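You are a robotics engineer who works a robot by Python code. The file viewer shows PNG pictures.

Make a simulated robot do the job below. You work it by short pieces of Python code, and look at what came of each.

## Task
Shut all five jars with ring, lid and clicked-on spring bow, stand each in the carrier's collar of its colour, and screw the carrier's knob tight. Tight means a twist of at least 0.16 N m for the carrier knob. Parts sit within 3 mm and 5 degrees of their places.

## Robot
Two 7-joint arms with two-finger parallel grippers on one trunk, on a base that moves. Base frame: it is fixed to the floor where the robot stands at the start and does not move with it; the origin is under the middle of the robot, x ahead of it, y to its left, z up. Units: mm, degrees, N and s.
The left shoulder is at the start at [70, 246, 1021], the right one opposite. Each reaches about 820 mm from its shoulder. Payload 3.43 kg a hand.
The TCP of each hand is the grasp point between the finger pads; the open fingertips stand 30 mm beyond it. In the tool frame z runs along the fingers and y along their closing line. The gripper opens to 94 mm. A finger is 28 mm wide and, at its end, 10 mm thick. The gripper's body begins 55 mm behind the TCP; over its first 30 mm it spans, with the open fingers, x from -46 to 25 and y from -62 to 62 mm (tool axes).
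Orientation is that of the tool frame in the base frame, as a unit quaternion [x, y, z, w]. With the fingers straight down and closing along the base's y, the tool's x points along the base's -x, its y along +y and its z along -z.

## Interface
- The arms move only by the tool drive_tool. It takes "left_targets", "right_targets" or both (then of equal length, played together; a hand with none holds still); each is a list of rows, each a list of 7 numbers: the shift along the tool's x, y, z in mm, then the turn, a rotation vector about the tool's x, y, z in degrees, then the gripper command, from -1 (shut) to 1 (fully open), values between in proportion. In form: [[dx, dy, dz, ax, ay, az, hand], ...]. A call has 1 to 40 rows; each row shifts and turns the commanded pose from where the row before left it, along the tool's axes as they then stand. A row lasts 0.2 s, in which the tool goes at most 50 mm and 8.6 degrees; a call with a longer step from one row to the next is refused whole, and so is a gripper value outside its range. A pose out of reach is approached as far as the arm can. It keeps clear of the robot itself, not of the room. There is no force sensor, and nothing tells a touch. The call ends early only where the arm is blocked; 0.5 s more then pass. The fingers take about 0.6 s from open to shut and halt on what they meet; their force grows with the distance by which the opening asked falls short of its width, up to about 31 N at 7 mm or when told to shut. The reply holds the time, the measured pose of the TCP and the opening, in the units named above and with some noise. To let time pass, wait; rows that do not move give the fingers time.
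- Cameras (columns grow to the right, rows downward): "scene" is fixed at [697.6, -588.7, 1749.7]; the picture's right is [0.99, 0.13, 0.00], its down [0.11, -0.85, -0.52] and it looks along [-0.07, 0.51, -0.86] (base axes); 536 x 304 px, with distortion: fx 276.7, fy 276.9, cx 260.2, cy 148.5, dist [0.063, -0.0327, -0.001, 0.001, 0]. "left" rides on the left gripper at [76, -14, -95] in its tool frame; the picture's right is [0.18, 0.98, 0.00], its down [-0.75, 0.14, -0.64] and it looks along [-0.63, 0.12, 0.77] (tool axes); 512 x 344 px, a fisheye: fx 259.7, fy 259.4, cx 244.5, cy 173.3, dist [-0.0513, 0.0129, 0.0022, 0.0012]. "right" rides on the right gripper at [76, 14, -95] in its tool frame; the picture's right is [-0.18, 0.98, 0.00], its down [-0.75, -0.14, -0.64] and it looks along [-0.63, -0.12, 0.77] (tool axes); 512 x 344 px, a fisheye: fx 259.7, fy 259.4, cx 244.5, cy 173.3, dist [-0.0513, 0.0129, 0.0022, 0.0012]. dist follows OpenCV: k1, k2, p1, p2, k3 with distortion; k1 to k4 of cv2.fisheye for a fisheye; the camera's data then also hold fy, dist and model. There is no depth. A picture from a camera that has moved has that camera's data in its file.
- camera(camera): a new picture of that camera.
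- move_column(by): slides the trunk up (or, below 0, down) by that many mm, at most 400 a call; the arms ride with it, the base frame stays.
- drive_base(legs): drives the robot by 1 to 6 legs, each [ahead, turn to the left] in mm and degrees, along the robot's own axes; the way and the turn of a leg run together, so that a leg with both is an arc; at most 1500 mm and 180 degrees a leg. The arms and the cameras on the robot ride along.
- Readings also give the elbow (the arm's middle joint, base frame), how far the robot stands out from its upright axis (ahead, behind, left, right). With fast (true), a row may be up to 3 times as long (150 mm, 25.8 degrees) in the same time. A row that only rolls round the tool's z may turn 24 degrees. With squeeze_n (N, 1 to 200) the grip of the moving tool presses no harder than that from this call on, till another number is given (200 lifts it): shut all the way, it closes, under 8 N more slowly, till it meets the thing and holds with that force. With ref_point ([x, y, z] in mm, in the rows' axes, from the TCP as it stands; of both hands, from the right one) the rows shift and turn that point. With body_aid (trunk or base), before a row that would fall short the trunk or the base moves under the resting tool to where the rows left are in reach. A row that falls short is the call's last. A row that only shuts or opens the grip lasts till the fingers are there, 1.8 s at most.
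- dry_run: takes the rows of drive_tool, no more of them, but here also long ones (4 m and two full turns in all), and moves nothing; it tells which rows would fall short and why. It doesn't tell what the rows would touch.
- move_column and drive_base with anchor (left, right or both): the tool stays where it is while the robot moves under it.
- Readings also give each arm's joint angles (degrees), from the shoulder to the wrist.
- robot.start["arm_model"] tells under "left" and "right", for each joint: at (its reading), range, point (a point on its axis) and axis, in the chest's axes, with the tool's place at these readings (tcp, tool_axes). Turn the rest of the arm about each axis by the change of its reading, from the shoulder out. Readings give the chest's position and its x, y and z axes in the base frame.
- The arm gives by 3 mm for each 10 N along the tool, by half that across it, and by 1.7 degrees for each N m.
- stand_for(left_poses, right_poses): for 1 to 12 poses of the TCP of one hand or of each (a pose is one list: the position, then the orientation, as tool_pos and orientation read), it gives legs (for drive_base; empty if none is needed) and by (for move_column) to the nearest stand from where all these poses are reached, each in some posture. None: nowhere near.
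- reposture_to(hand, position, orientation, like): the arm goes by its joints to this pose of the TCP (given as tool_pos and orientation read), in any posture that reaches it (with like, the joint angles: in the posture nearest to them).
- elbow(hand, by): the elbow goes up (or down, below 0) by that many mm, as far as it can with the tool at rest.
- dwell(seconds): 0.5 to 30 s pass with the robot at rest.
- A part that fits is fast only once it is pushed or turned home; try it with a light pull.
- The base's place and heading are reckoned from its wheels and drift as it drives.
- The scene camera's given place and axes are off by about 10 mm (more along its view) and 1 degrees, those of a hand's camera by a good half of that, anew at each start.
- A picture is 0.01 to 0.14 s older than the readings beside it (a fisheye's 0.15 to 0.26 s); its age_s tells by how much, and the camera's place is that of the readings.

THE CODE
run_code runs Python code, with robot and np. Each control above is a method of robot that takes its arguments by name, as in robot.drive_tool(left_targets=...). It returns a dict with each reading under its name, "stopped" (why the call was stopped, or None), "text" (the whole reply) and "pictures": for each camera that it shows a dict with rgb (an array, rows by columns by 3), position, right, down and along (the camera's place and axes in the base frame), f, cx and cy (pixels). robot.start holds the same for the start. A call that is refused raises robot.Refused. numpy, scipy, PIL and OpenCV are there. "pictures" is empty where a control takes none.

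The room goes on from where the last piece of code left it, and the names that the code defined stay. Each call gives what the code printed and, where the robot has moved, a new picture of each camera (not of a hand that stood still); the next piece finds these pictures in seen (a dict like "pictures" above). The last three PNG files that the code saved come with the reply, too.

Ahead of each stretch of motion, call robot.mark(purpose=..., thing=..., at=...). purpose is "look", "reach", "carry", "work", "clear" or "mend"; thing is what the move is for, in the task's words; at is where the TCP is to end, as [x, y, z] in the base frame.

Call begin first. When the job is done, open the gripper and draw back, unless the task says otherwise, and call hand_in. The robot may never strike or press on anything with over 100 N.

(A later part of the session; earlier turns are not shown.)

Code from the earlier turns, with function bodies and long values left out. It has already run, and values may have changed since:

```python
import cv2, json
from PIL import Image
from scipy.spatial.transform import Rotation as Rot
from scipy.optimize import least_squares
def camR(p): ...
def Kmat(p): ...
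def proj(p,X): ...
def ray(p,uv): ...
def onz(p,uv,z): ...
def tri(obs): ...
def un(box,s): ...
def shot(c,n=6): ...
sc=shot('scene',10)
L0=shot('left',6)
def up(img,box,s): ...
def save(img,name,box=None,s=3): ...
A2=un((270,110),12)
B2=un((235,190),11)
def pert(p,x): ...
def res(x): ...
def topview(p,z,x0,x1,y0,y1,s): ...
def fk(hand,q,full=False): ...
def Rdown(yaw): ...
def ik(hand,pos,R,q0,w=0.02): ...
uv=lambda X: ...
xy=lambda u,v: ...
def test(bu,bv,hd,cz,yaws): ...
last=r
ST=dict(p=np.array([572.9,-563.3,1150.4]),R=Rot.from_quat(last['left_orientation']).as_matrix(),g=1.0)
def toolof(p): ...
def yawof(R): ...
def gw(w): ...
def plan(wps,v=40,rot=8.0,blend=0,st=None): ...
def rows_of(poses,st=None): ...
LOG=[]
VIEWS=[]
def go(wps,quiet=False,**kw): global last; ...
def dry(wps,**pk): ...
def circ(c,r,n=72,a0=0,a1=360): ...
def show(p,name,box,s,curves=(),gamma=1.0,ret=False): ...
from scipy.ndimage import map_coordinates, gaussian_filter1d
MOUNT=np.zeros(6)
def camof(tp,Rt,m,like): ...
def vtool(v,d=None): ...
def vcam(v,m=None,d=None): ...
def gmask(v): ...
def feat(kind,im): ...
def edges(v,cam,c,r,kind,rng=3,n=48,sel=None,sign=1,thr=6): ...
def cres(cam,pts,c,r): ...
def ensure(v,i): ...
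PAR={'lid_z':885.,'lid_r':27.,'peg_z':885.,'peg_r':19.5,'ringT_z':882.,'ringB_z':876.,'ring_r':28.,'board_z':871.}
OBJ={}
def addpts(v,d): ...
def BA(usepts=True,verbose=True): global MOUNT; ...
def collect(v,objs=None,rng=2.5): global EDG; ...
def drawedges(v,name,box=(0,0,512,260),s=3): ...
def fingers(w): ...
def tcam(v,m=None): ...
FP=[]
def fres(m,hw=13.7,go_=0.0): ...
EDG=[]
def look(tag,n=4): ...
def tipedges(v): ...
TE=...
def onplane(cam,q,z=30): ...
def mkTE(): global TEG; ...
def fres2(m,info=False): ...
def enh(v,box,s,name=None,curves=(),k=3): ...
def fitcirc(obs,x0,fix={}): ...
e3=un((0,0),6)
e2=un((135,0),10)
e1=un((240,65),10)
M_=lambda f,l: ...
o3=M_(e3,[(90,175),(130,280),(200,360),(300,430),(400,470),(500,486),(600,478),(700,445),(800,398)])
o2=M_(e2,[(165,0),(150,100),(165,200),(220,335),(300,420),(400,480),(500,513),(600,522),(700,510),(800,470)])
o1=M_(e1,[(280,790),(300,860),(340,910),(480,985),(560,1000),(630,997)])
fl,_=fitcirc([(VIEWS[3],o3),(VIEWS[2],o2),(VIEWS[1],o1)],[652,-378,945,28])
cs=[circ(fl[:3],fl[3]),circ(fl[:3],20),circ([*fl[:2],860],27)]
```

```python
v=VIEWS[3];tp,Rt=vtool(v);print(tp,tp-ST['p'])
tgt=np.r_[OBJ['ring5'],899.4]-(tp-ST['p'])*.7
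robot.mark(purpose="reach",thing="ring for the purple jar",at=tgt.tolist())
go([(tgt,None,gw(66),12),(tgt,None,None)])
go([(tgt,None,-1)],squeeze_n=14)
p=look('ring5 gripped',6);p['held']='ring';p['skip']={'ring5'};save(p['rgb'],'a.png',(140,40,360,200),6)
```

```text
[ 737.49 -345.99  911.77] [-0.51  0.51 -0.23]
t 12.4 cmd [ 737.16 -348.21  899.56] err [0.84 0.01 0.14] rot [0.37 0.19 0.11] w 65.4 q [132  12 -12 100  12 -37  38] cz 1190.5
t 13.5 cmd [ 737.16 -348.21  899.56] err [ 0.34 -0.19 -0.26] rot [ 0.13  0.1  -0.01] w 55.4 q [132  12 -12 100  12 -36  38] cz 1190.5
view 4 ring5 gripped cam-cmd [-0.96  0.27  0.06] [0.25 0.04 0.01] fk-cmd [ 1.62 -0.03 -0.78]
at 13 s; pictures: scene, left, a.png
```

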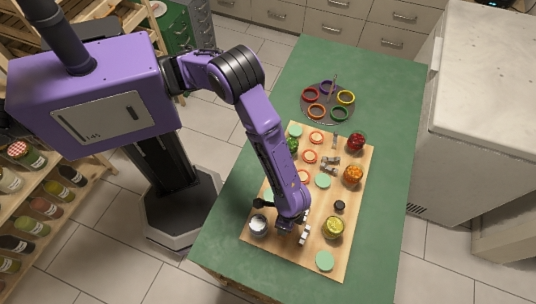

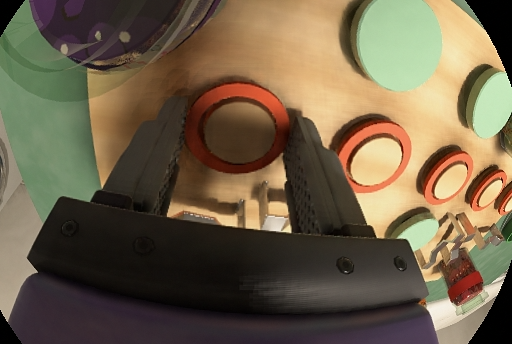

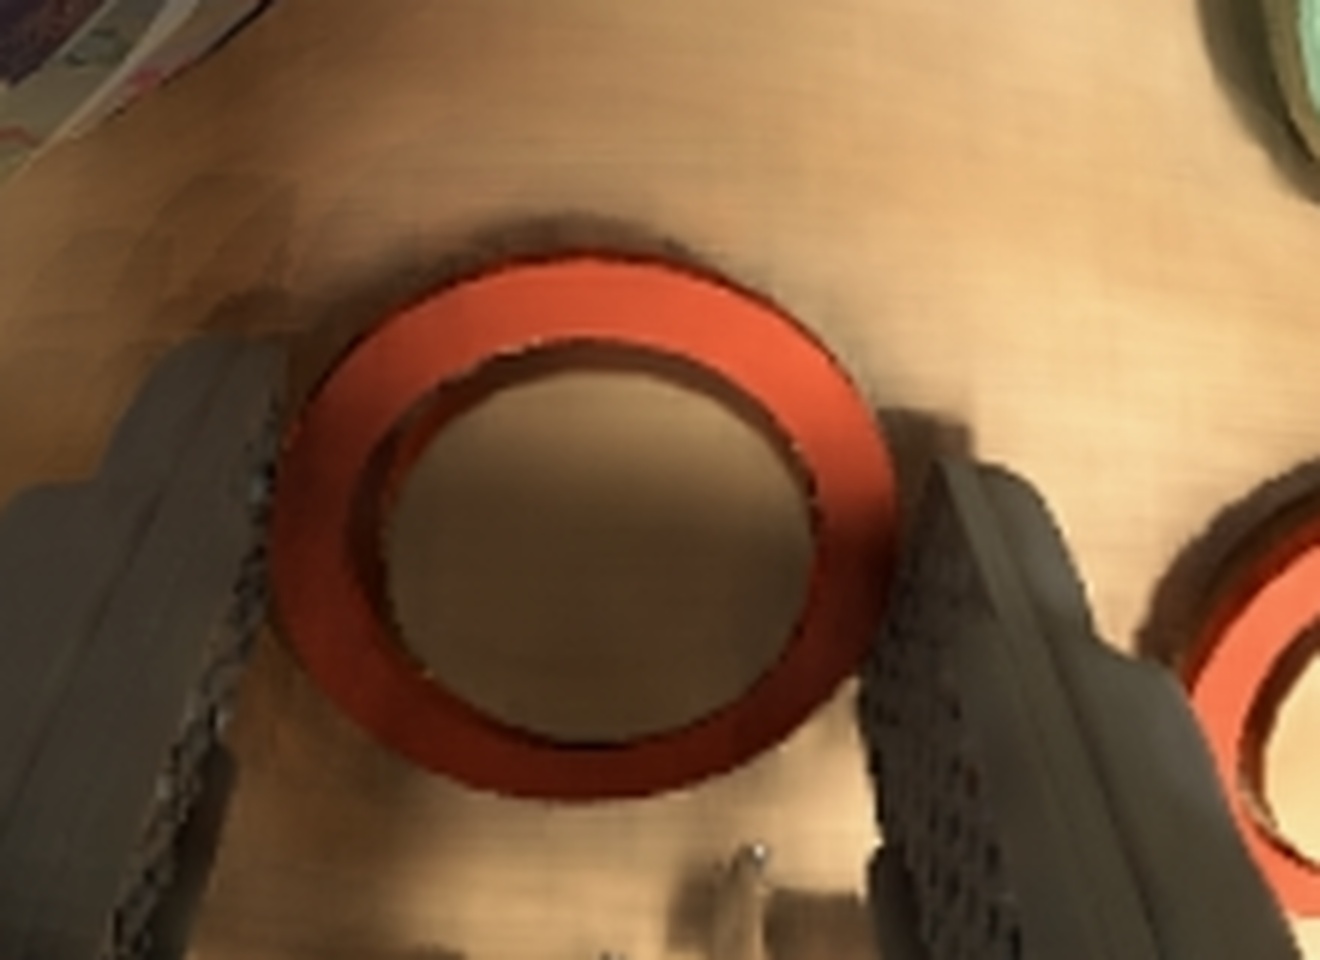

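```python
def inhand_ring(v,x0=(0,0,25.5),draw=None):
    """ring pose in a tool frame with z flipped up (x,-y,-z); returns tool x,y, z of the top face, and tilt about y"""
    cam=tcam(v);F=feat('ring',v['rgb']);im=v['rgb'].astype(float);F=(im[...,0]-im[...,1])/(im[...,0]+im[...,1]+20)*200
    def model(x,t,r,dz):
        Rr=Rot.from_euler('yx',[x[3],x[4]],degrees=True).as_matrix()
        return np.c_[r*np.cos(t),r*np.sin(t),np.full(len(t),dz)]@Rr.T+x[:3]
    x=np.r_[x0,0,0,RIN]
    sets=[(np.radians(np.linspace(125,235,22)),'o',0,1),(np.radians(np.linspace(-50,50,20)),'o',4,1),(np.radians(np.linspace(-50,50,20)),'i',0,-1),(np.radians(np.linspace(135,225,18)),'i',4,-1)]
    for rng in(5,2.5):
        O=[]
        for t,k,dz,sg in sets:
            r=ROUT if k=='o' else x[5];q=proj(cam,model(x,t,r,dz));T=proj(cam,model(x,t+.01,r,dz))-q;T/=np.linalg.norm(T,axis=1)[:,None];N=np.c_[T[:,1],-T[:,0]]
            N*=np.sign(np.sum(N*(proj(cam,model(x,t,r+.3,dz))-q),1))[:,None];s=np.arange(-rng-1,rng+1.01,.25)
            for i in range(len(t)):
                pr=map_coordinates(F,(q[i]+s[:,None]*N[i])[:,::-1].T,order=1);g=-sg*gaussian_filter1d(pr,2.4,order=1)*4;j=4+np.argmax(g[4:-4])
                if g[j]<5 or g[j]<g[j-1] or g[j]<g[j+1]:continue
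                O.append((t[i],k,dz,q[i]+N[i]*(s[j]+.125*(g[j-1]-g[j+1])/(g[j-1]-2*g[j]+g[j+1]-1e-9)),N[i]))
        fr=lambda x:np.r_[[(proj(cam,model(x,np.array([t]),ROUT if k=='o' else x[5],dz))[0]-q)@N for t,k,dz,q,N in O],x[1]*1.,x[3]*.1,x[4]*.3]
        g=least_squares(fr,x,loss='cauchy',f_scale=.5);x=g.x
    return x,float(np.median(np.abs(g.fun))),len(O)
ROUT=27.85;RIN=20.4
print(inhand_ring(VIEWS[4]))
JAR={'purple':np.array([653.,-375.])}
robot.mark(purpose="carry",thing="ring onto the purple jar",at=[653,-375,980.5])
p0=ST['p']
go([(p0+[0,0,18],None,None,18),(p0+[-2,0,60],None,None,45),(p0+[-16,-5,95],None,None,45),((690,-364,1003),None,None,45),((660,-373,1000),None,None,35),((653,-375,993),None,None,15)])
p=look('ring over purple',8);p['held']='ring';p['skip']={'ring5'};print(inhand_ring(p));enh(p,(140,40,360,200),6,'a.png',k=2)
```

```text
(array([ 0.72, -1.41, 23.39,  1.76,  2.94, 20.67]), 0.18875684954296437, 70)
t 15.3 cmd [ 653. -375.  993.] err [ 0.5  0.3 -0.2] rot [ 0.13  0.1  -0.01] w 55.4 q [150   0  -7 112  18 -45  48] cz 1190.5
view 5 ring over purple cam-cmd [-0.02  0.37  2.07] [ 0.07 -0.06  0.1 ] fk-cmd [ 1.35  0.72 -0.9 ]
(array([ 0.55, -1.17, 23.98,  1.47,  2.23, 20.53]), 0.37237173363809695, 80)
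at 15 s; pictures: scene, left, a.png
```

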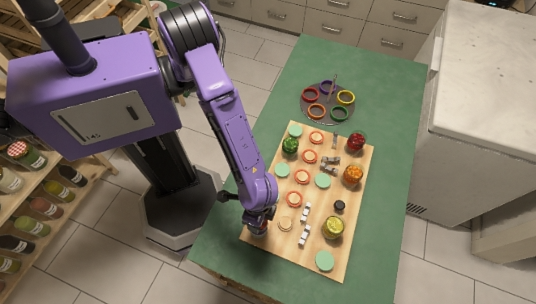

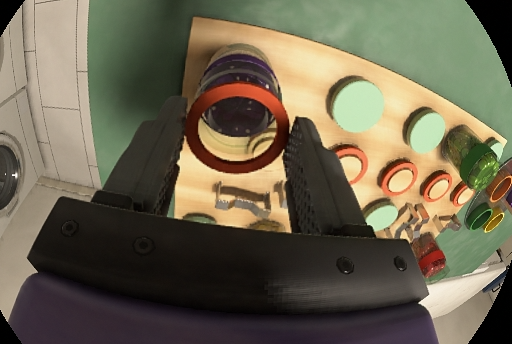

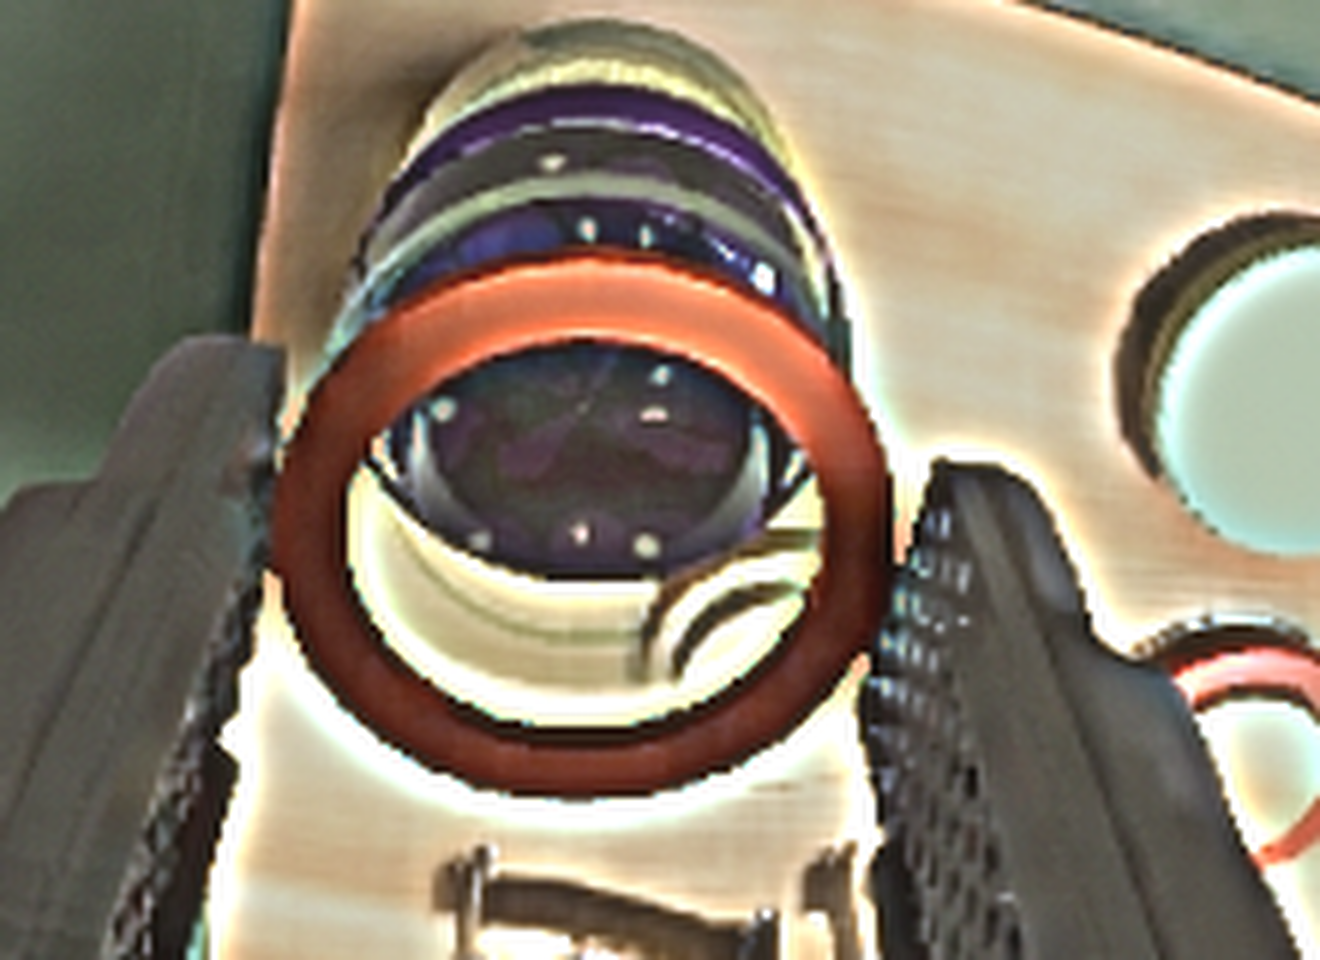

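```python
def edgesX(v,cam,c,r,mode,rng=2.5,n=72):
    im=v['rgb'].astype(float)
    if 'gm' not in v: v['gm']=gmask(v)
    t=np.linspace(0,2*np.pi,n,endpoint=False);e=np.c_[np.cos(t),np.sin(t),0*t];tg=np.c_[-np.sin(t),np.cos(t),0*t]
    X=c+r*e;q=proj(cam,X);T=proj(cam,X+tg*.5)-q;T/=np.linalg.norm(T,axis=1)[:,None];N=np.c_[T[:,1],-T[:,0]]
    N*=np.sign(np.sum(N*(proj(cam,X+e*.5)-q),1))[:,None]
    dv=cam['position']-X;dv[:,2]=0;dv/=np.linalg.norm(dv,axis=1)[:,None];face=np.sum(dv*e,1)
    s=np.arange(-rng-1,rng+1.01,.25);out=[];H,W=v['gm'].shape
    samp=lambda P:np.stack([map_coordinates(im[...,k],P[:,::-1].T,order=1) for k in range(3)],1)
    for i in range(n):
        if mode in('bandB','bandT') and face[i]<0.05 or mode in('flange','spig') and face[i]>-0.1: continue
        P=q[i]+s[:,None]*N[i]
        if P.min()<1 or P[:,0].max()>W-2 or P[:,1].max()>H-2 or v['gm'][P[:,1].round().astype(int),P[:,0].round().astype(int)].any(): continue
        C=np.mean([samp(P+k*T[i]) for k in(-1.4,-.7,0,.7,1.4)],0)
        if mode[:4]=='band':
            qm=proj(cam,np.r_[X[i,:2],(PAR['bandB_z']+PAR['bandT_z'])/2])
            if np.linalg.norm(qm[0]-q[i])<1.5:continue
            cm=samp(qm)[0];pr=-np.linalg.norm(C-cm,axis=1);sg=1 if mode=='bandB' else -1;thr=5
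        else:
            pr=100*np.log(C[:,0]+C[:,2]+10);sg=-1;thr=1.2
            if C.sum(1).min()<150 or np.ptp(pr)>40:continue
        g=-sg*gaussian_filter1d(pr,2.4,order=1)*4;j=4+np.argmax(g[4:-4])
        if g[j]<thr or g[j]<g[j-1] or g[j]<g[j+1]: continue
        out.append(q[i]+N[i]*(s[j]+.125*(g[j-1]-g[j+1])/(g[j-1]-2*g[j]+g[j+1]-1e-9)))
    return np.array(out).reshape(-1,2)
def heldmask(v,r0,r1,z0,z1,xy=(0,-.6)):
    cam=tcam(v);M=np.zeros((344,512),np.uint8);t=np.linspace(0,2*np.pi,49)
    for a0,a1 in zip(t[:-1],t[1:]):
        P=[(xy[0]+r*np.cos(a_),xy[1]+r*np.sin(a_),z) for r in(r0,r1) for a_ in(a0,a1) for z in(z0,z1)]
        cv2.fillConvexPoly(M,cv2.convexHull(proj(cam,P).round().astype(np.int32)),1)
    v['mask']=M>0;v.pop('gm',None)
for i in(4,5):heldmask(VIEWS[i],20,28.3,23.5,29)
PAR.update(bandB_z=908.5,bandT_z=923.,band_r=28.,flange_z=950.5,flange_r=27.6,spig_z=953.6,spig_r=19.6)
def collectJ(v,js,rng=2.5,modes=('bandB','bandT','flange','spig')):
    global EDG
    cam=vcam(v)
    for j in js:
        n='J'+j;EDG=[e for e in EDG if not(e[0] is v and e[1]==n)]
        if n in v.get('skip',()):continue
        for m in modes:
            c_=np.r_[OBJ[n],PAR[m+'_z']];rk='band_r' if m[0]=='b' else m+'_r'
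            if (camR(cam)@(c_-cam['position']))[2]<5: continue
            if m=='spig' and np.linalg.norm(c_-cam['position'])>230:continue
            if m=='flange' and np.linalg.norm(c_-cam['position'])>300:continue
            q=edgesX(v,cam,c_,PAR[rk],m,rng)
            if len(q)>=6:EDG.append((v,n,m+'_z',rk,q,0.7))
for v in VIEWS[4:]:
    collect(v,rng=4)
BA(False,verbose=0)
# seed the jars from the scene picture (top centres) and show them
csc=vcam(sc)
for n,q in dict(purple=B2(256,346),yellow=B2(1110,368),green=A2(247,375),red=A2(1060,328),orange=A2(1028,718)).items():OBJ['J'+n]=onz(csc,q,950.5)[0,:2];print(n,OBJ['J'+n])
JN=['purple','yellow','green','red','orange']
def jcurves(js=JN): return [np.vstack([circ([*OBJ['J'+j],PAR[z]],PAR[r],48) for j in js]) for z,r in(('bandB_z','band_r'),('bandT_z','band_r'),('flange_z','flange_r'))]
show(vcam(VIEWS[5]),'a.png',(170,20,512,290),4,jcurves());show(vcam(VIEWS[2]),'b.png',(170,0,512,290),4,jcurves())
```

```text
purple [ 654.32 -375.81]
yellow [ 876.45 -354.  ]
green [729.63 -89.23]
red [957.72 -46.42]
orange [ 942.17 -173.09]
at 15 s; pictures: a.png, b.png
```

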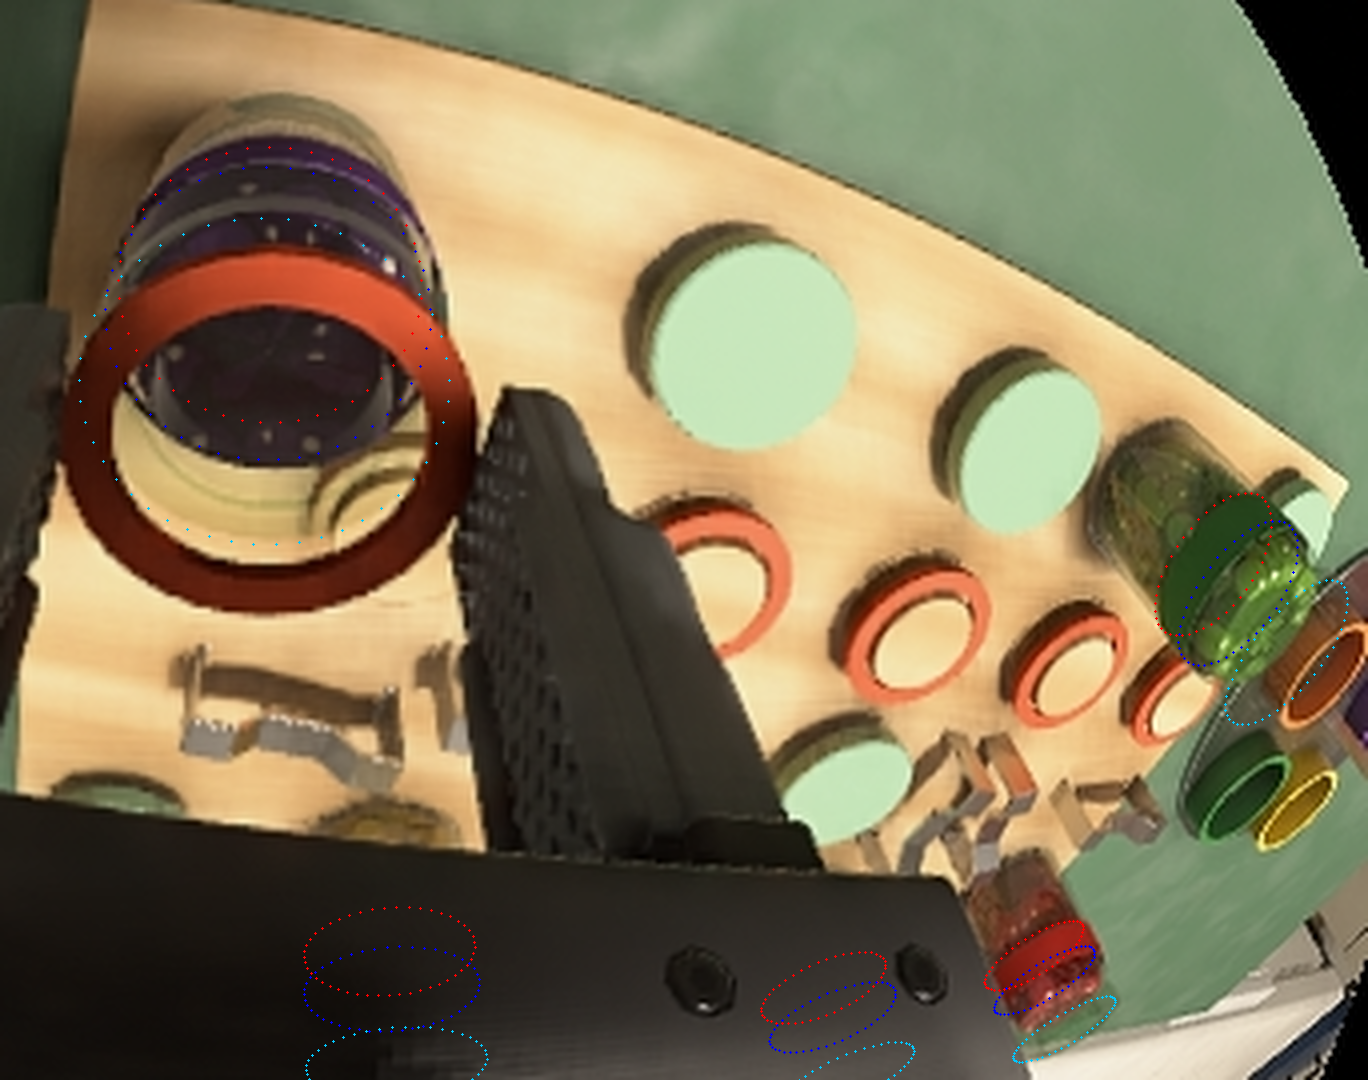

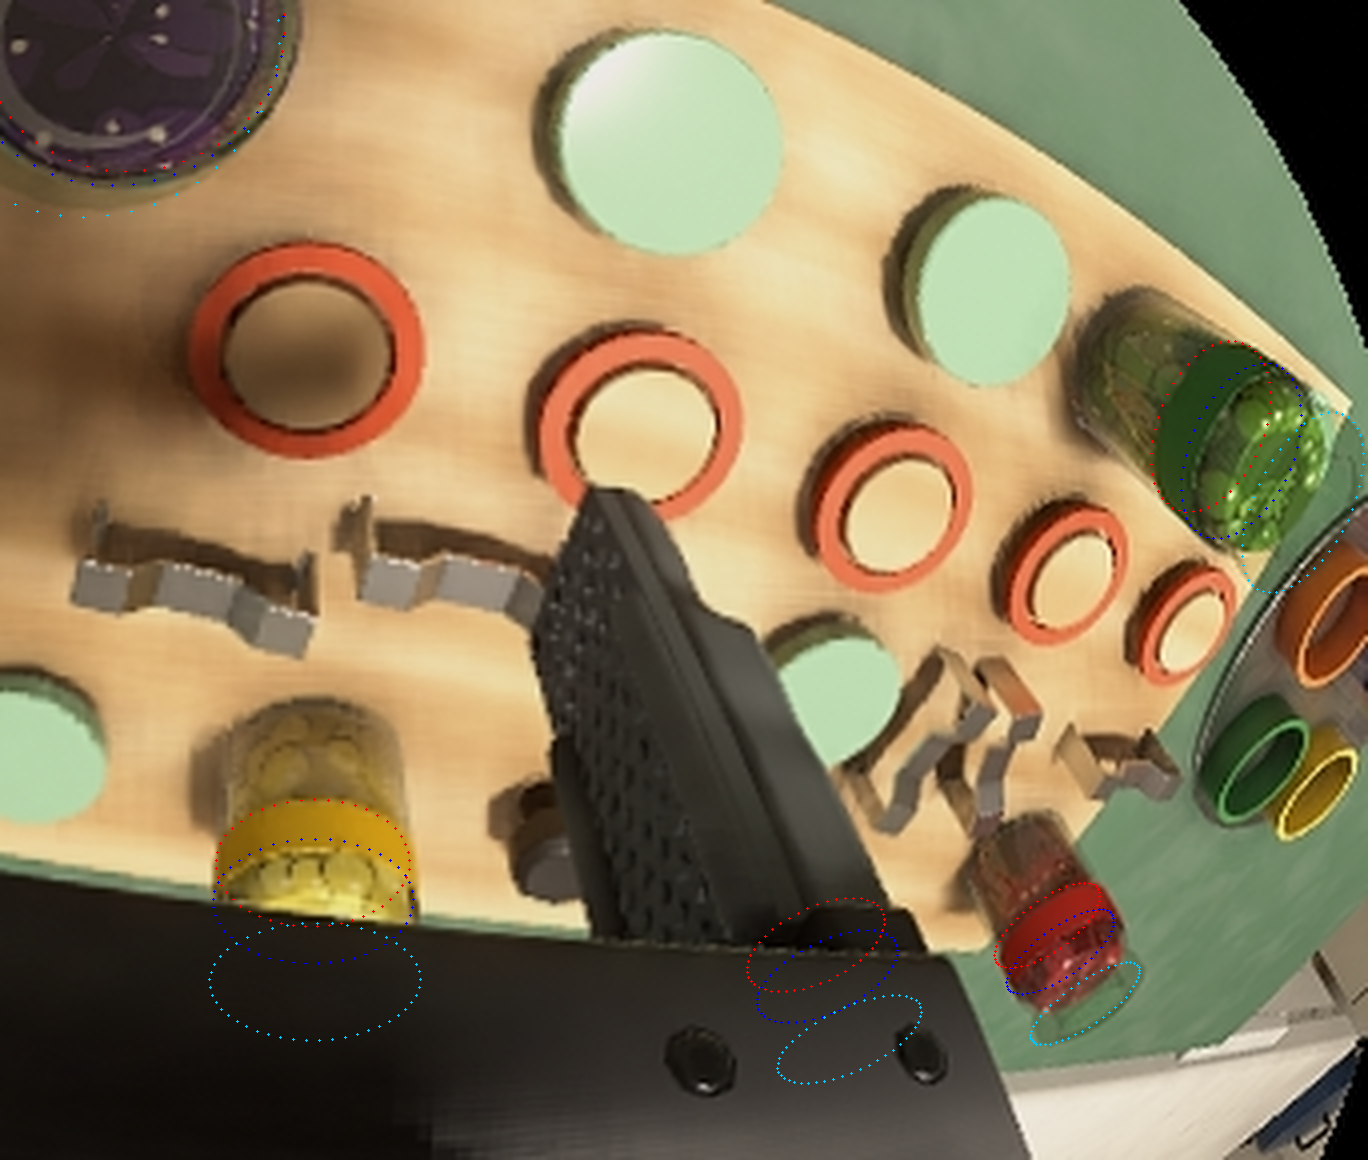

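```python
PAR['bandT_z']=927.;PAR['band_r']=29.;OBJ['Jpurple']=np.array([652.5,-374.3])
vis={0:['yellow'],1:['purple','green'],2:['purple','yellow','green','red'],3:['purple','red'],4:['purple','red'],5:['purple','green','red']}
for it in range(3):
    for i,js in vis.items():
        collectJ(VIEWS[i],js,rng=(4 if i in(3,4) else 3) if it==0 else 2,modes=('flange','spig') if i in(3,4) and 0 else ('bandB','bandT','flange','spig'))
    EDG=[e for e in EDG if not(e[1]=='Jpurple' and e[2][0]=='b' and any(e[0] is VIEWS[i] for i in(2,3,4)))]
    collectJ(L0,['yellow','green'])
    BA(False,verbose=2*(it==2))
drawedges(VIEWS[5],'a.png',(170,20,310,180),7);drawedges(VIEWS[4],'b.png',(0,0,300,180),4)
print(inhand_ring(VIEWS[5]))
for v in VIEWS[4:6]:
    t=tipedges(v);cam=tcam(v)
    for sy in(-1,1):
        q=[e[3] for e in t if e[0]==sy and e[1]=='in']
        if q:print(sy,onplane(cam,np.array(q))[:,1])
```

```text
cost 757.6 n 4302 mount [-7.2   5.    1.9   0.1   0.43 -0.05] sd [0.55 0.86 0.72 0.05 0.07 0.13]
{'lid_z': (877.16, 0.91), 'lid_r': (27.6, 0.07), 'peg_z': (875.88, 0.91), 'peg_r': (18.69, 0.06), 'ringT_z': (873.85, 0.92), 'ringB_z': (869.95, 0.92), 'ring_r': (27.88, 0.09), 'board_z': (859.39, 1.38), 'bandB_z': (907.35, 0.92), 'bandT_z': (925.53, 0.89), 'band_r': (29.1, 0.14), 'flange_z': (950.13, 0.83), 'flange_r': (27.71, 0.17), 'spig_z': (953.57, 0.83), 'spig_r': (19.63, 0.19)}
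  start [ 5.78 -6.76 -0.3   0.1   0.04 -0.88]
  scene [ -4.24 -17.69  -0.09  -0.28   0.21  -0.41]
  stand [ 0.13 -0.17  0.11 -0.01 -0.03 -0.04]
  in1 [ 0.2  -0.24  0.3  -0.01 -0.04 -0.28]
  in2 [-0.64 -1.01 -0.13 -0.03  0.12  0.19]
  ring5 low [-0.22  0.38 -0.26 -0.05  0.01 -0.  ]
  ring5 gripped [-0.05 -0.16  0.01 -0.01 -0.01  0.08]
  ring over purple [ 0.68  1.26  0.06  0.08 -0.06  0.05]
{'lidA': [683.1, -262.1], 'lidB': [710.9, -162.0], 'lidC': [747.6, 10.2], 'lidE': [858.9, -443.1], 'lidD': [852.8, -185.4], 'peg1': [828.7, -9.3], 'ring1': [828.9, -8.7], 'peg2': [805.6, -94.0], 'ring2': [806.1, -93.1], 'peg3': [782.8, -178.3], 'ring3': [783.1, -178.1], 'peg4': [759.8, -262.7], 'ring4': [760.1, -262.8], 'peg5': [737.0, -347.3], 'ring5': [737.1, -347.4], 'cNW': [726.6, 70.7], 'cSW': [597.2, -409.6], 'cSE': [912.9, -495.8], 'cNE': [1043.2, -15.3], 'Jpurple': [653.7, -373.7], 'Jyellow': [878.6, -352.9], 'Jgreen': [730.6, -85.3], 'Jred': [962.0, -39.0]}
(array([ 0.68, -0.34, 23.44,  2.12,  2.34, 20.59]), 0.4046055272023079, 79)
-1 [-29.26 -29.07 -28.94 -28.78]
1 [28.86 28.83 28.81 28.8 ]
at 15 s; pictures: a.png, b.png
```

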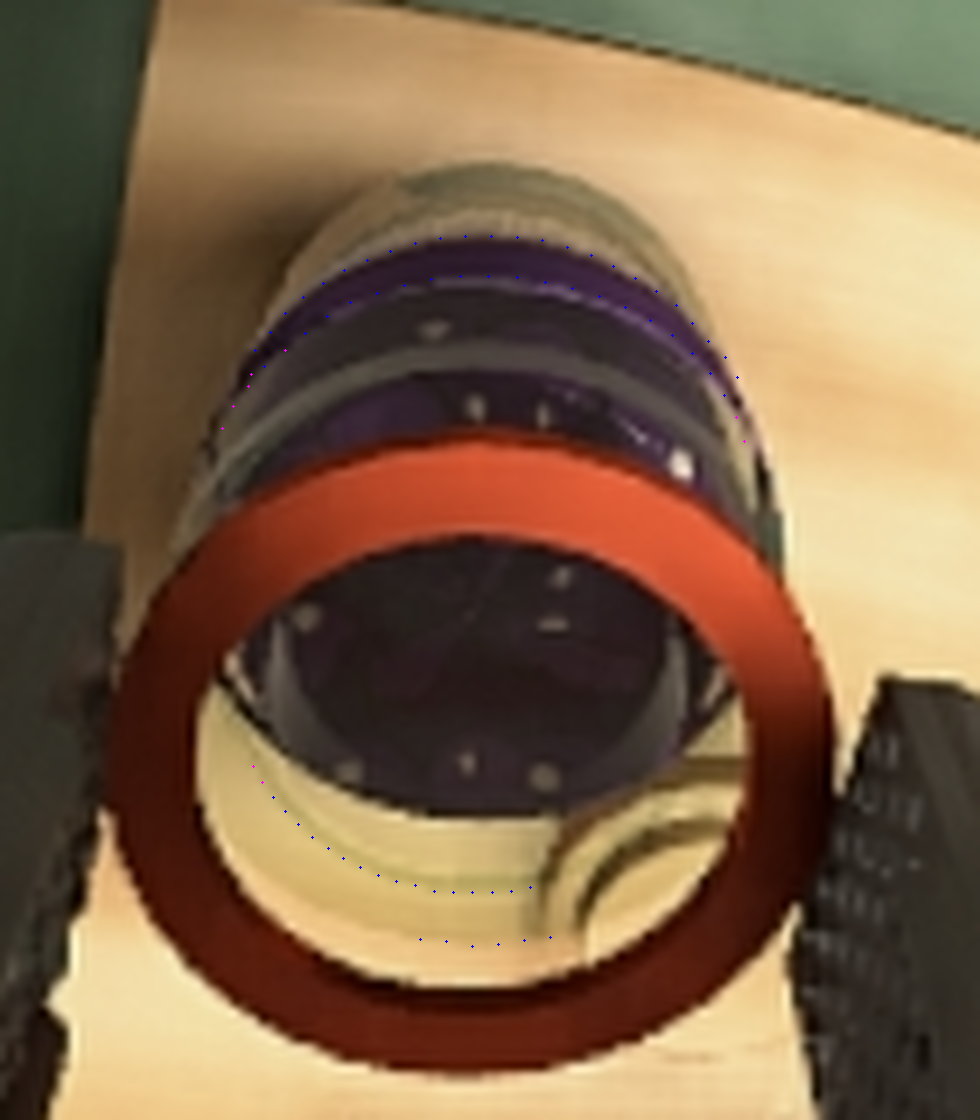

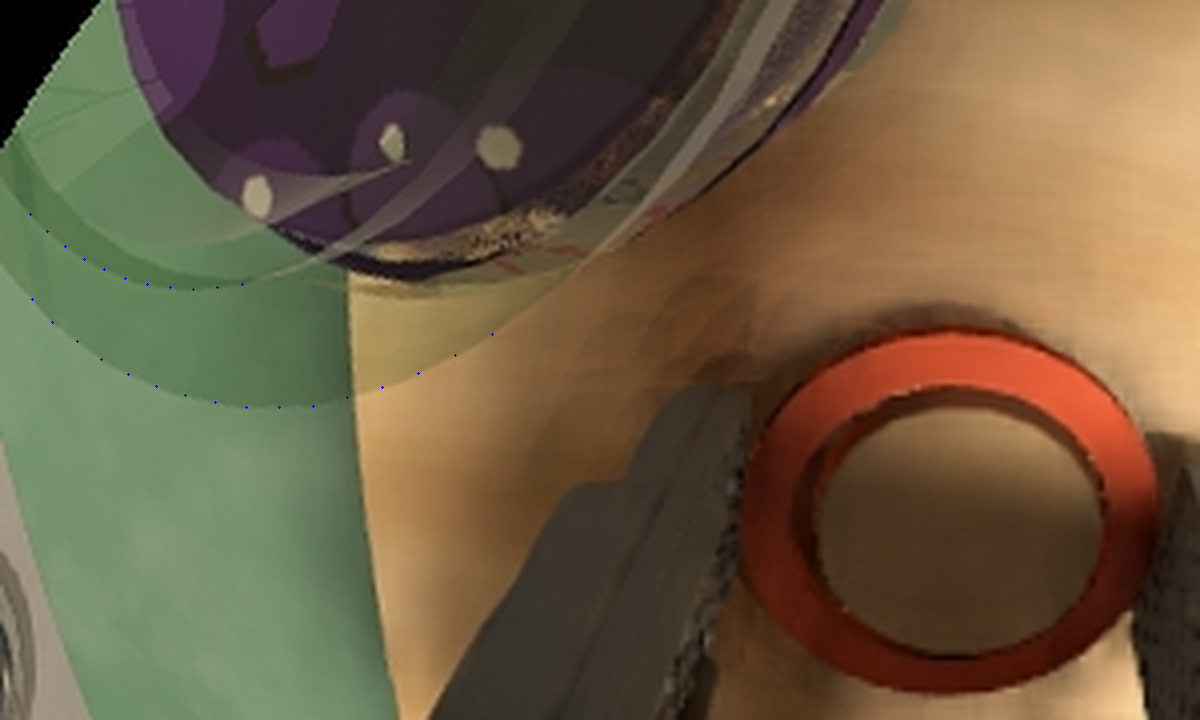

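```python
ROUT=27.88
def inhand_ring(v,z0=25.7,zs=0.3):
    cam=tcam(v);im=v['rgb'].astype(float);F=im[...,0]-1.3*im[...,1];Gs=im[...,1]
    def model(x,t,r,dz):
        Rr=Rot.from_euler('yx',[x[3],x[4]],degrees=True).as_matrix()
        return np.c_[r*np.cos(t),r*np.sin(t),np.full(len(t),dz)]@Rr.T+x[:3]
    x=np.r_[0,0,z0,0,0,20.5,27.9]
    sets=[(np.radians(np.linspace(120,240,22)),'o',0,1),(np.radians(np.linspace(-55,55,20)),'o',4,1),(np.radians(np.linspace(-60,60,20)),'i',0,-1),(np.radians(np.linspace(120,240,20)),'i',4,-1)]
    for rng in(5,2.5):
        O=[]
        for t,k,dz,sg in sets:
            r=x[6] if k=='o' else x[5];q=proj(cam,model(x,t,r,dz));T=proj(cam,model(x,t+.01,r,dz))-q;T/=np.linalg.norm(T,axis=1)[:,None];N=np.c_[T[:,1],-T[:,0]]
            N*=np.sign(np.sum(N*(proj(cam,model(x,t,r+.3,dz))-q),1))[:,None];s=np.arange(-rng-1,rng+1.01,.25)
            for i in range(len(t)):
                P=(q[i]+s[:,None]*N[i])[:,::-1].T;gs=map_coordinates(Gs,P,order=1)
                pr=-gs if (gs[-1]-gs[0])*sg>70 else map_coordinates(F,P,order=1)
                g=-sg*gaussian_filter1d(pr,2.4,order=1)*4;j=4+np.argmax(g[4:-4])
                if g[j]<5 or g[j]<g[j-1] or g[j]<g[j+1]:continue
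                O.append((t[i],k,dz,q[i]+N[i]*(s[j]+.125*(g[j-1]-g[j+1])/(g[j-1]-2*g[j]+g[j+1]-1e-9)),N[i]))
        tt=np.array([o[0] for o in O]);io=np.array([o[1]=='o' for o in O]);dd=np.array([o[2] for o in O]);qq=np.array([o[3] for o in O]);NN=np.array([o[4] for o in O])
        fr=lambda x:np.r_[np.sum((proj(cam,model(x,tt,np.where(io,x[6],x[5]),dd))-qq)*NN,1),(x[2]-z0)/zs*.5,x[3]*.2,x[4]*.5]
        g=least_squares(fr,x,loss='soft_l1',f_scale=.4);x=g.x
    return x,float(np.median(np.abs(g.fun))),len(O)
for i in(4,5):print(inhand_ring(VIEWS[i]))
v=VIEWS[5];x=inhand_ring(v)[0];tp,Rt=vtool(v);cw=tp+Rt@(x[:3]+[0,0,4]);print('tool',tp,'ring bottom',cw,'jar',OBJ['Jpurple'],PAR['flange_z'])
tp4,Rt4=vtool(VIEWS[4]);print('peg5 in tool at grip',Rt4.T@(np.r_[OBJ['peg5'],PAR['ringT_z']]-tp4))
```

```text
(array([-0.97, -0.1 , 25.73,  0.8 ,  0.75, 21.95, 28.28]), 0.3730541255047835, 82)
(array([-0.78, -0.21, 25.72,  1.05,  2.27, 21.61, 28.22]), 0.1714068313049784, 82)
tool [ 653.92 -373.41  994.  ] ring bottom [ 654.65 -373.71  964.28] jar [ 653.69 -373.68] 950.1291455134875
peg5 in tool at grip [ 0.03  0.94 25.63]
at 15 s; pictures: none, as the robot has not moved
```

```python
tgt=np.r_[ST['p'][:2]+[-0.9,0],980.0]
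go([(tgt,None,None,7)])
p=look('ring on purple',4);p['held']='ring';p['skip']={'ring5'};heldmask(p,20,28.3,23.5,30);print(inhand_ring(p));save(p['rgb'],'a.png',(150,20,340,200),6)
```

```text
t 16.2 cmd [ 652.1 -375.   980. ] err [-1.   0.3  1.1] rot [ 0.1  -0.13 -0.01] w 55.4 q [148   0  -7 112  17 -43  48] cz 1193.3
view 6 ring on purple cam-cmd [-0.51  0.11  1.83] [ 0.07 -0.25  0.06] fk-cmd [0.01 0.33 3.81]
(array([-0.71, -0.19, 25.72, -0.74,  2.45, 21.54, 28.2 ]), 0.1376536708502951, 82)
at 16 s; pictures: scene, left, a.png
```

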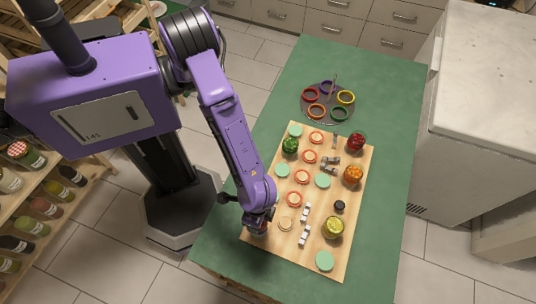

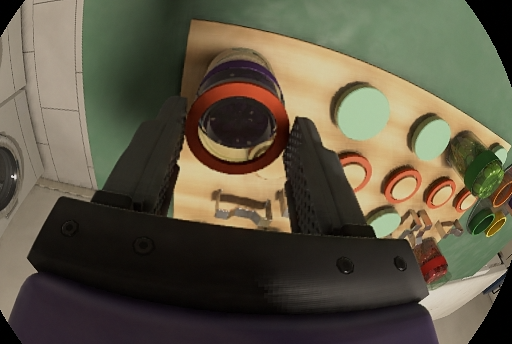

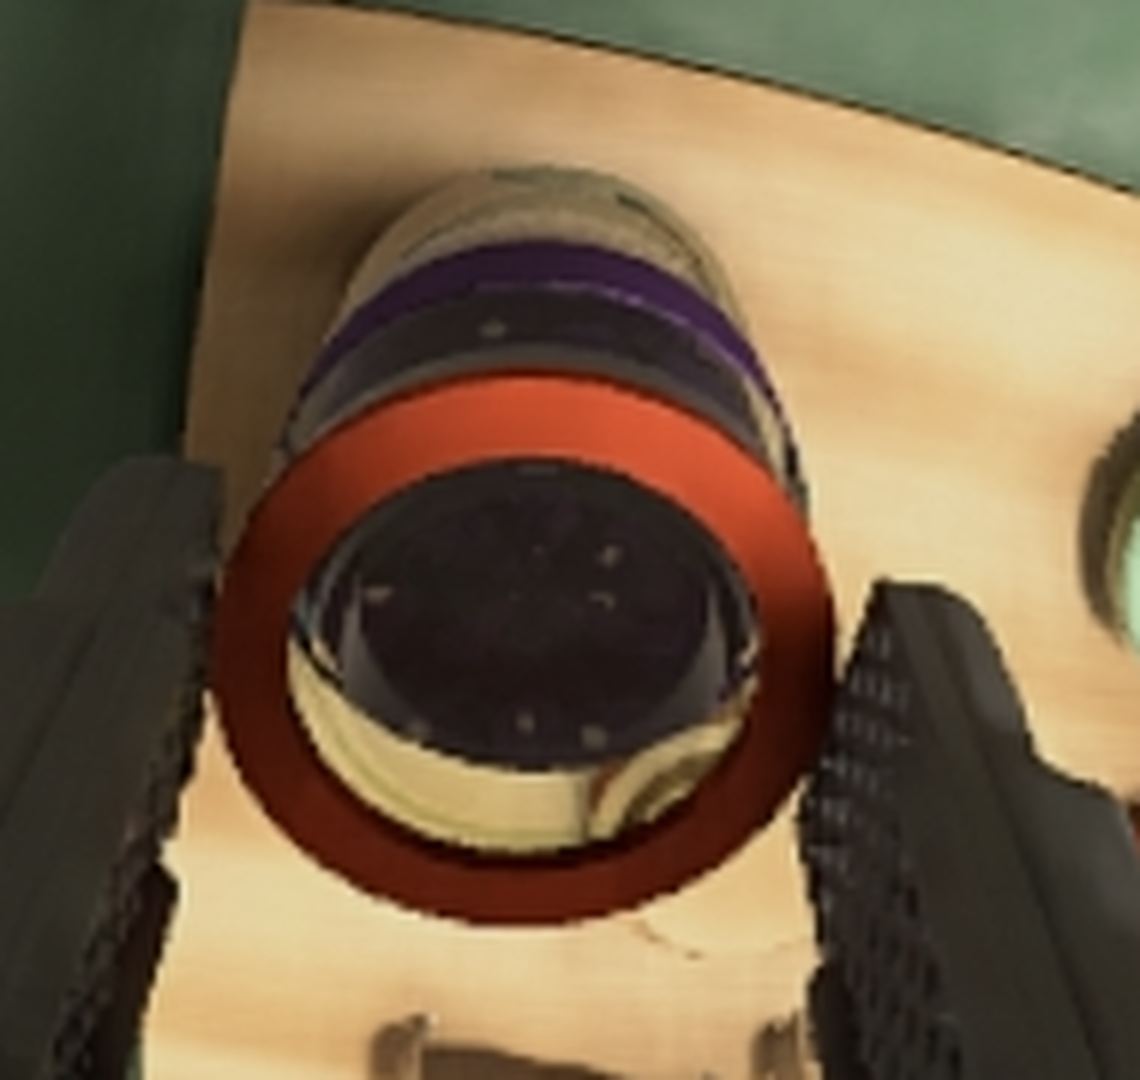

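```python
def localize(v,js=(),objs=None,rngs=(4,2.5),sg=(1.,1,1,.12,.12,.12)):
    """pose of this view against the map, the map held fixed"""
    for rng in rngs:
        collect(v,objs,rng=rng);collectJ(v,js,rng=min(rng,3))
        E=[e for e in EDG if e[0] is v]
        def fr(d):
            cam=vcam(v,None,d);return np.concatenate([cres(cam,e[4],np.r_[OBJ[e[1]],PAR[e[2]]],PAR[e[3]])/.6 for e in E]+[d/sg])
        g=least_squares(fr,v.get('d',np.zeros(6)),loss='cauchy',f_scale=1.);v['d']=g.x
    tp,Rt=vtool(v);print('loc',v['tag'],'tool',tp,'tool-cmd',tp-v['cmd'][0],'n',len(g.fun),'med',np.median(np.abs(g.fun)).round(2));return tp,Rt
tp,Rt=localize(VIEWS[6],['purple','green']);x=inhand_ring(VIEWS[6])[0];print(tp+Rt@(x[:3]+[0,0,4]),OBJ['Jpurple'])
tp,Rt=localize(VIEWS[5],['purple','green'])
```

```text
loc ring on purple tool [ 652.37 -374.02  982.17] tool-cmd [0.27 0.98 2.17] n 501 med 0.26
[ 653.02 -374.29  952.45] [ 653.69 -373.68]
loc ring over purple tool [ 653.97 -373.34  993.87] tool-cmd [0.97 1.66 0.87] n 578 med 0.23
at 16 s; pictures: none, as the robot has not moved
```

```python
for p_,R_,r in LOG[-4:]:
    pf,Rf=fk('left',r['left_joint angles']);Rc=np.array(r['chest axes']).T
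    print(p_,r['left_tool_pos'],r['left_joint angles'],r['chest position'],r['chest axes'][2],r['trunk travel left (down, up)'],r['left_elbow'],pf)
a5=VIEWS[5]['rgb'].astype(float);a6=VIEWS[6]['rgb'].astype(float)
m=lambda a_:np.clip((a_[...,0]-1.3*a_[...,1])*2+20,0,255)
im=np.dstack([m(a5),m(a6),m(a6)]).astype(np.uint8);save(im,'a.png',(175,70,305,185),9)
v=VIEWS[6];enh(v,(175,60,305,185),9,'b.png',[circ([*OBJ['Jpurple'],PAR['spig_z']],PAR['spig_r']),circ([*OBJ['Jpurple'],PAR['flange_z']],PAR['flange_r'])],k=2)
```

```text
[ 737.16 -348.21  899.56] [738.0, -348.2, 899.7] [132.4, 11.5, -12.3, 100.0, 12.0, -36.8, 37.9] [177.7, -101.8, 1190.5] [0.0002, -0.0002, 1.0] [-772.0, 68.0] [594.6, -218.0, 1360.7] [ 486.04  374.47 -290.82]
[ 737.16 -348.21  899.56] [737.5, -348.4, 899.3] [132.4, 11.6, -12.3, 100.2, 11.9, -36.4, 37.7] [177.5, -101.6, 1190.5] [0.0001, -0.0001, 1.0] [-772.0, 68.0] [592.0, -214.5, 1361.1] [ 485.41  374.57 -291.67]
[ 653. -375.  993.] [653.5, -374.7, 992.8] [149.8, -0.3, -7.0, 111.8, 17.8, -44.9, 48.3] [177.6, -101.7, 1190.5] [0.0001, -0.0001, 1.0] [-772.0, 68.0] [509.1, -191.4, 1428.0] [ 467.68  287.89 -198.33]
[ 652.1 -375.   980. ] [651.1, -374.7, 981.1] [148.1, -0.4, -6.8, 111.7, 17.4, -42.7, 47.8] [175.5, -100.7, 1193.3] [-0.0004, 0.0003, 1.0] [-772.0, 68.0] [512.1, -200.6, 1421.7] [ 468.71  287.04 -209.78]
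at 16 s; pictures: a.png, b.png
```

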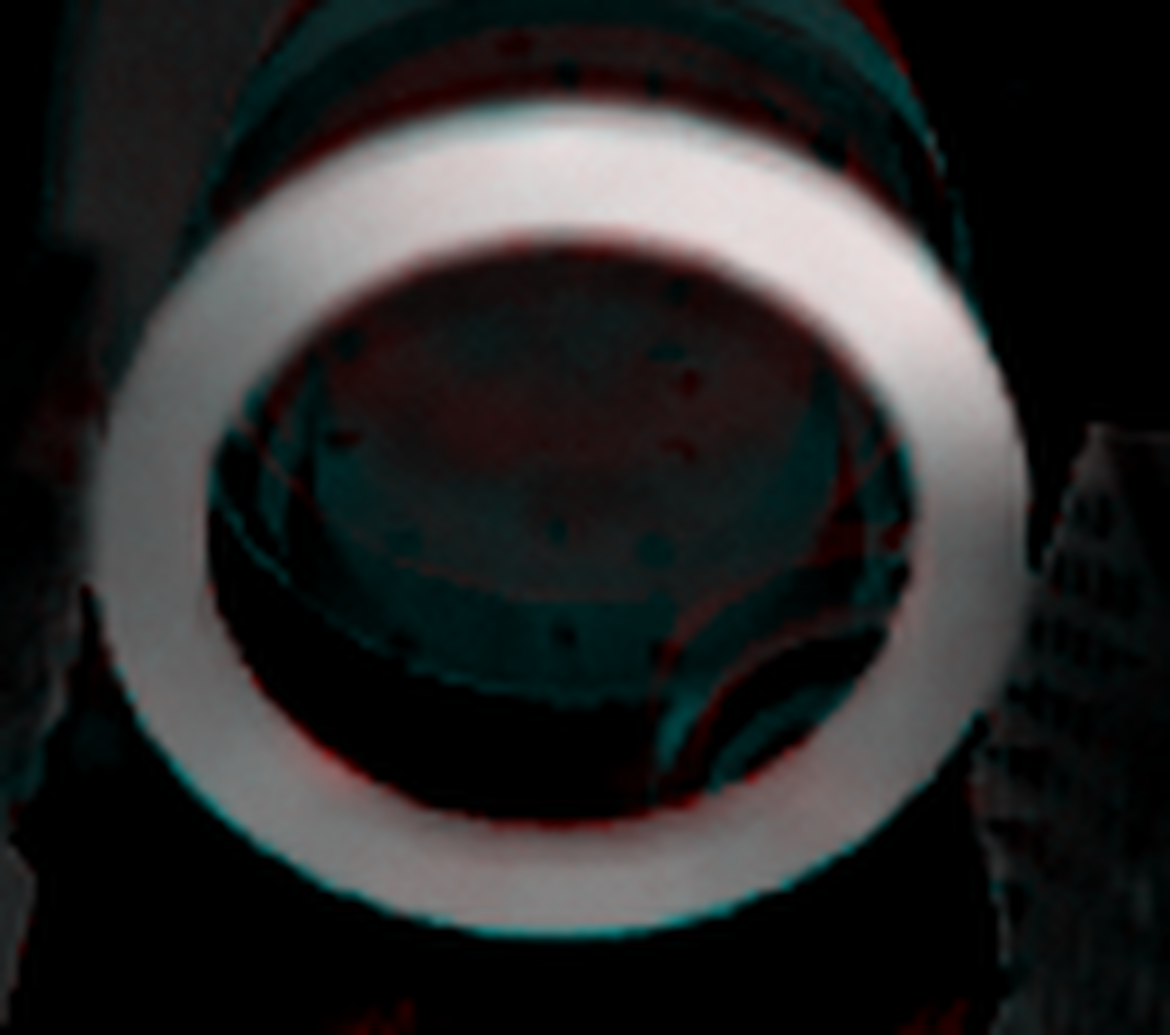

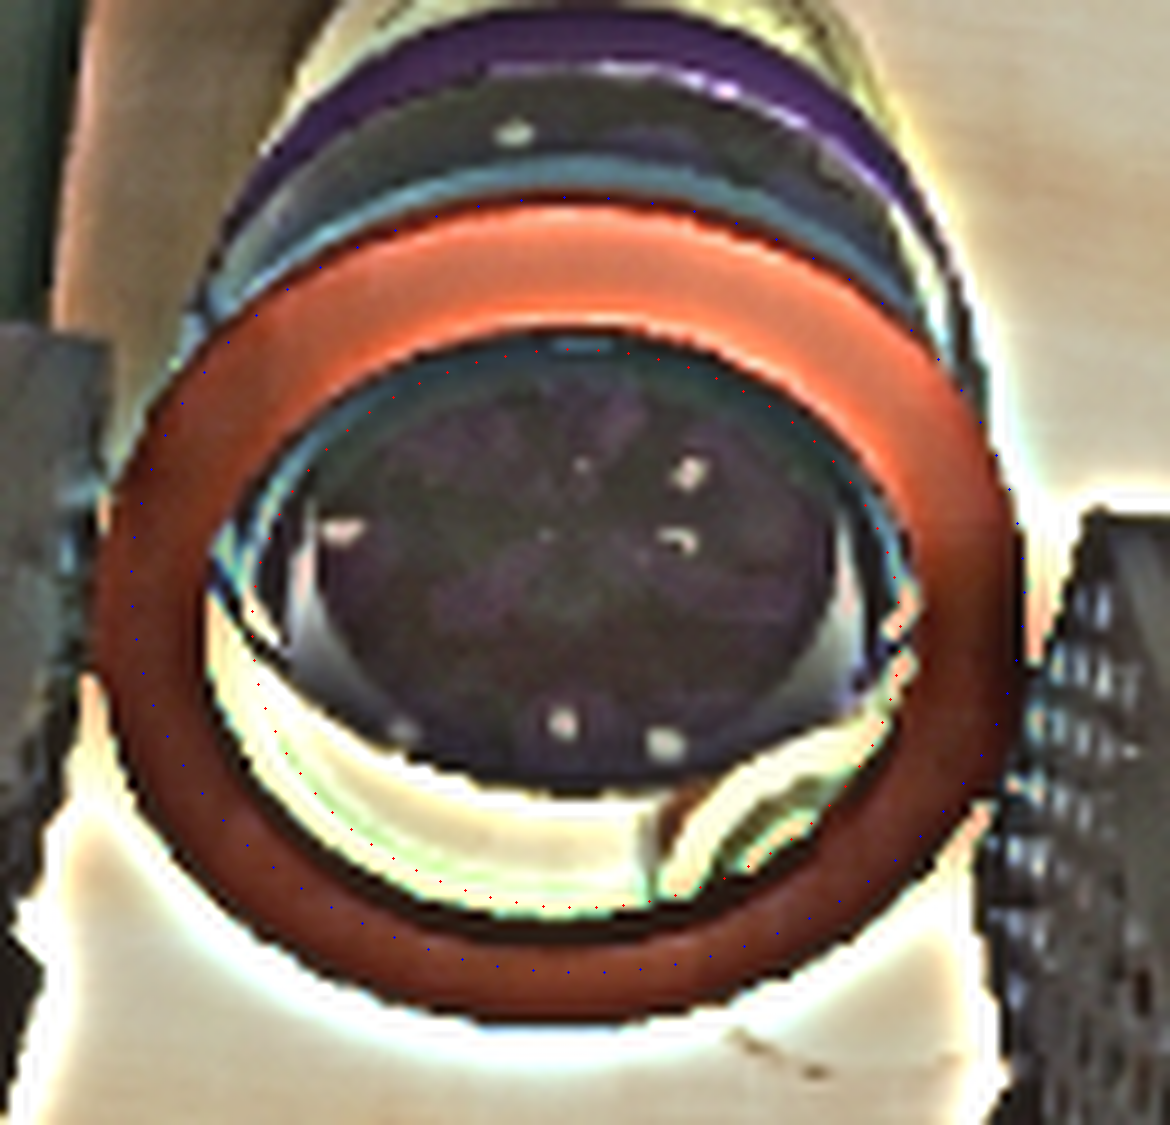

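```python
def force():
    r=last;pf,Rf=fk('left',r['left_joint angles']);Rc=np.array(r['chest axes']).T
    return np.array(r['chest position']),(Rc@pf+r['chest position']-ST['p'])
robot.mark(purpose="clear",thing="ring on the purple jar",at=[655,-372,1003])
p0=ST['p'].copy()
go([(p0+[0,0,.6],None,gw(67)),(p0+[0,0,1],None,None),(p0+[0,0,1.5],None,None),(p0+[3,3,22],None,None,22)])
p=look('purple ringed',4);p['skip']={'ring5'};save(p['rgb'],'a.png',(150,10,340,190),6);print(force())
```

```text
t 17.9 cmd [ 655.1 -372.  1002. ] err [-0.4 -0.2 -0.5] rot [ 0.21 -0.14 -0.01] w 67.6 q [151   0  -7 112  18 -46  48] cz 1191.3
view 7 purple ringed cam-cmd [ 0.03 -0.52  0.38] [ 0.1  -0.21  0.07] fk-cmd [ 0.   -0.37 -0.33]
(array([ 175.7, -101.3, 1191.3]), array([ 0.  , -0.37, -0.33]))
at 18 s; pictures: scene, left, a.png
```

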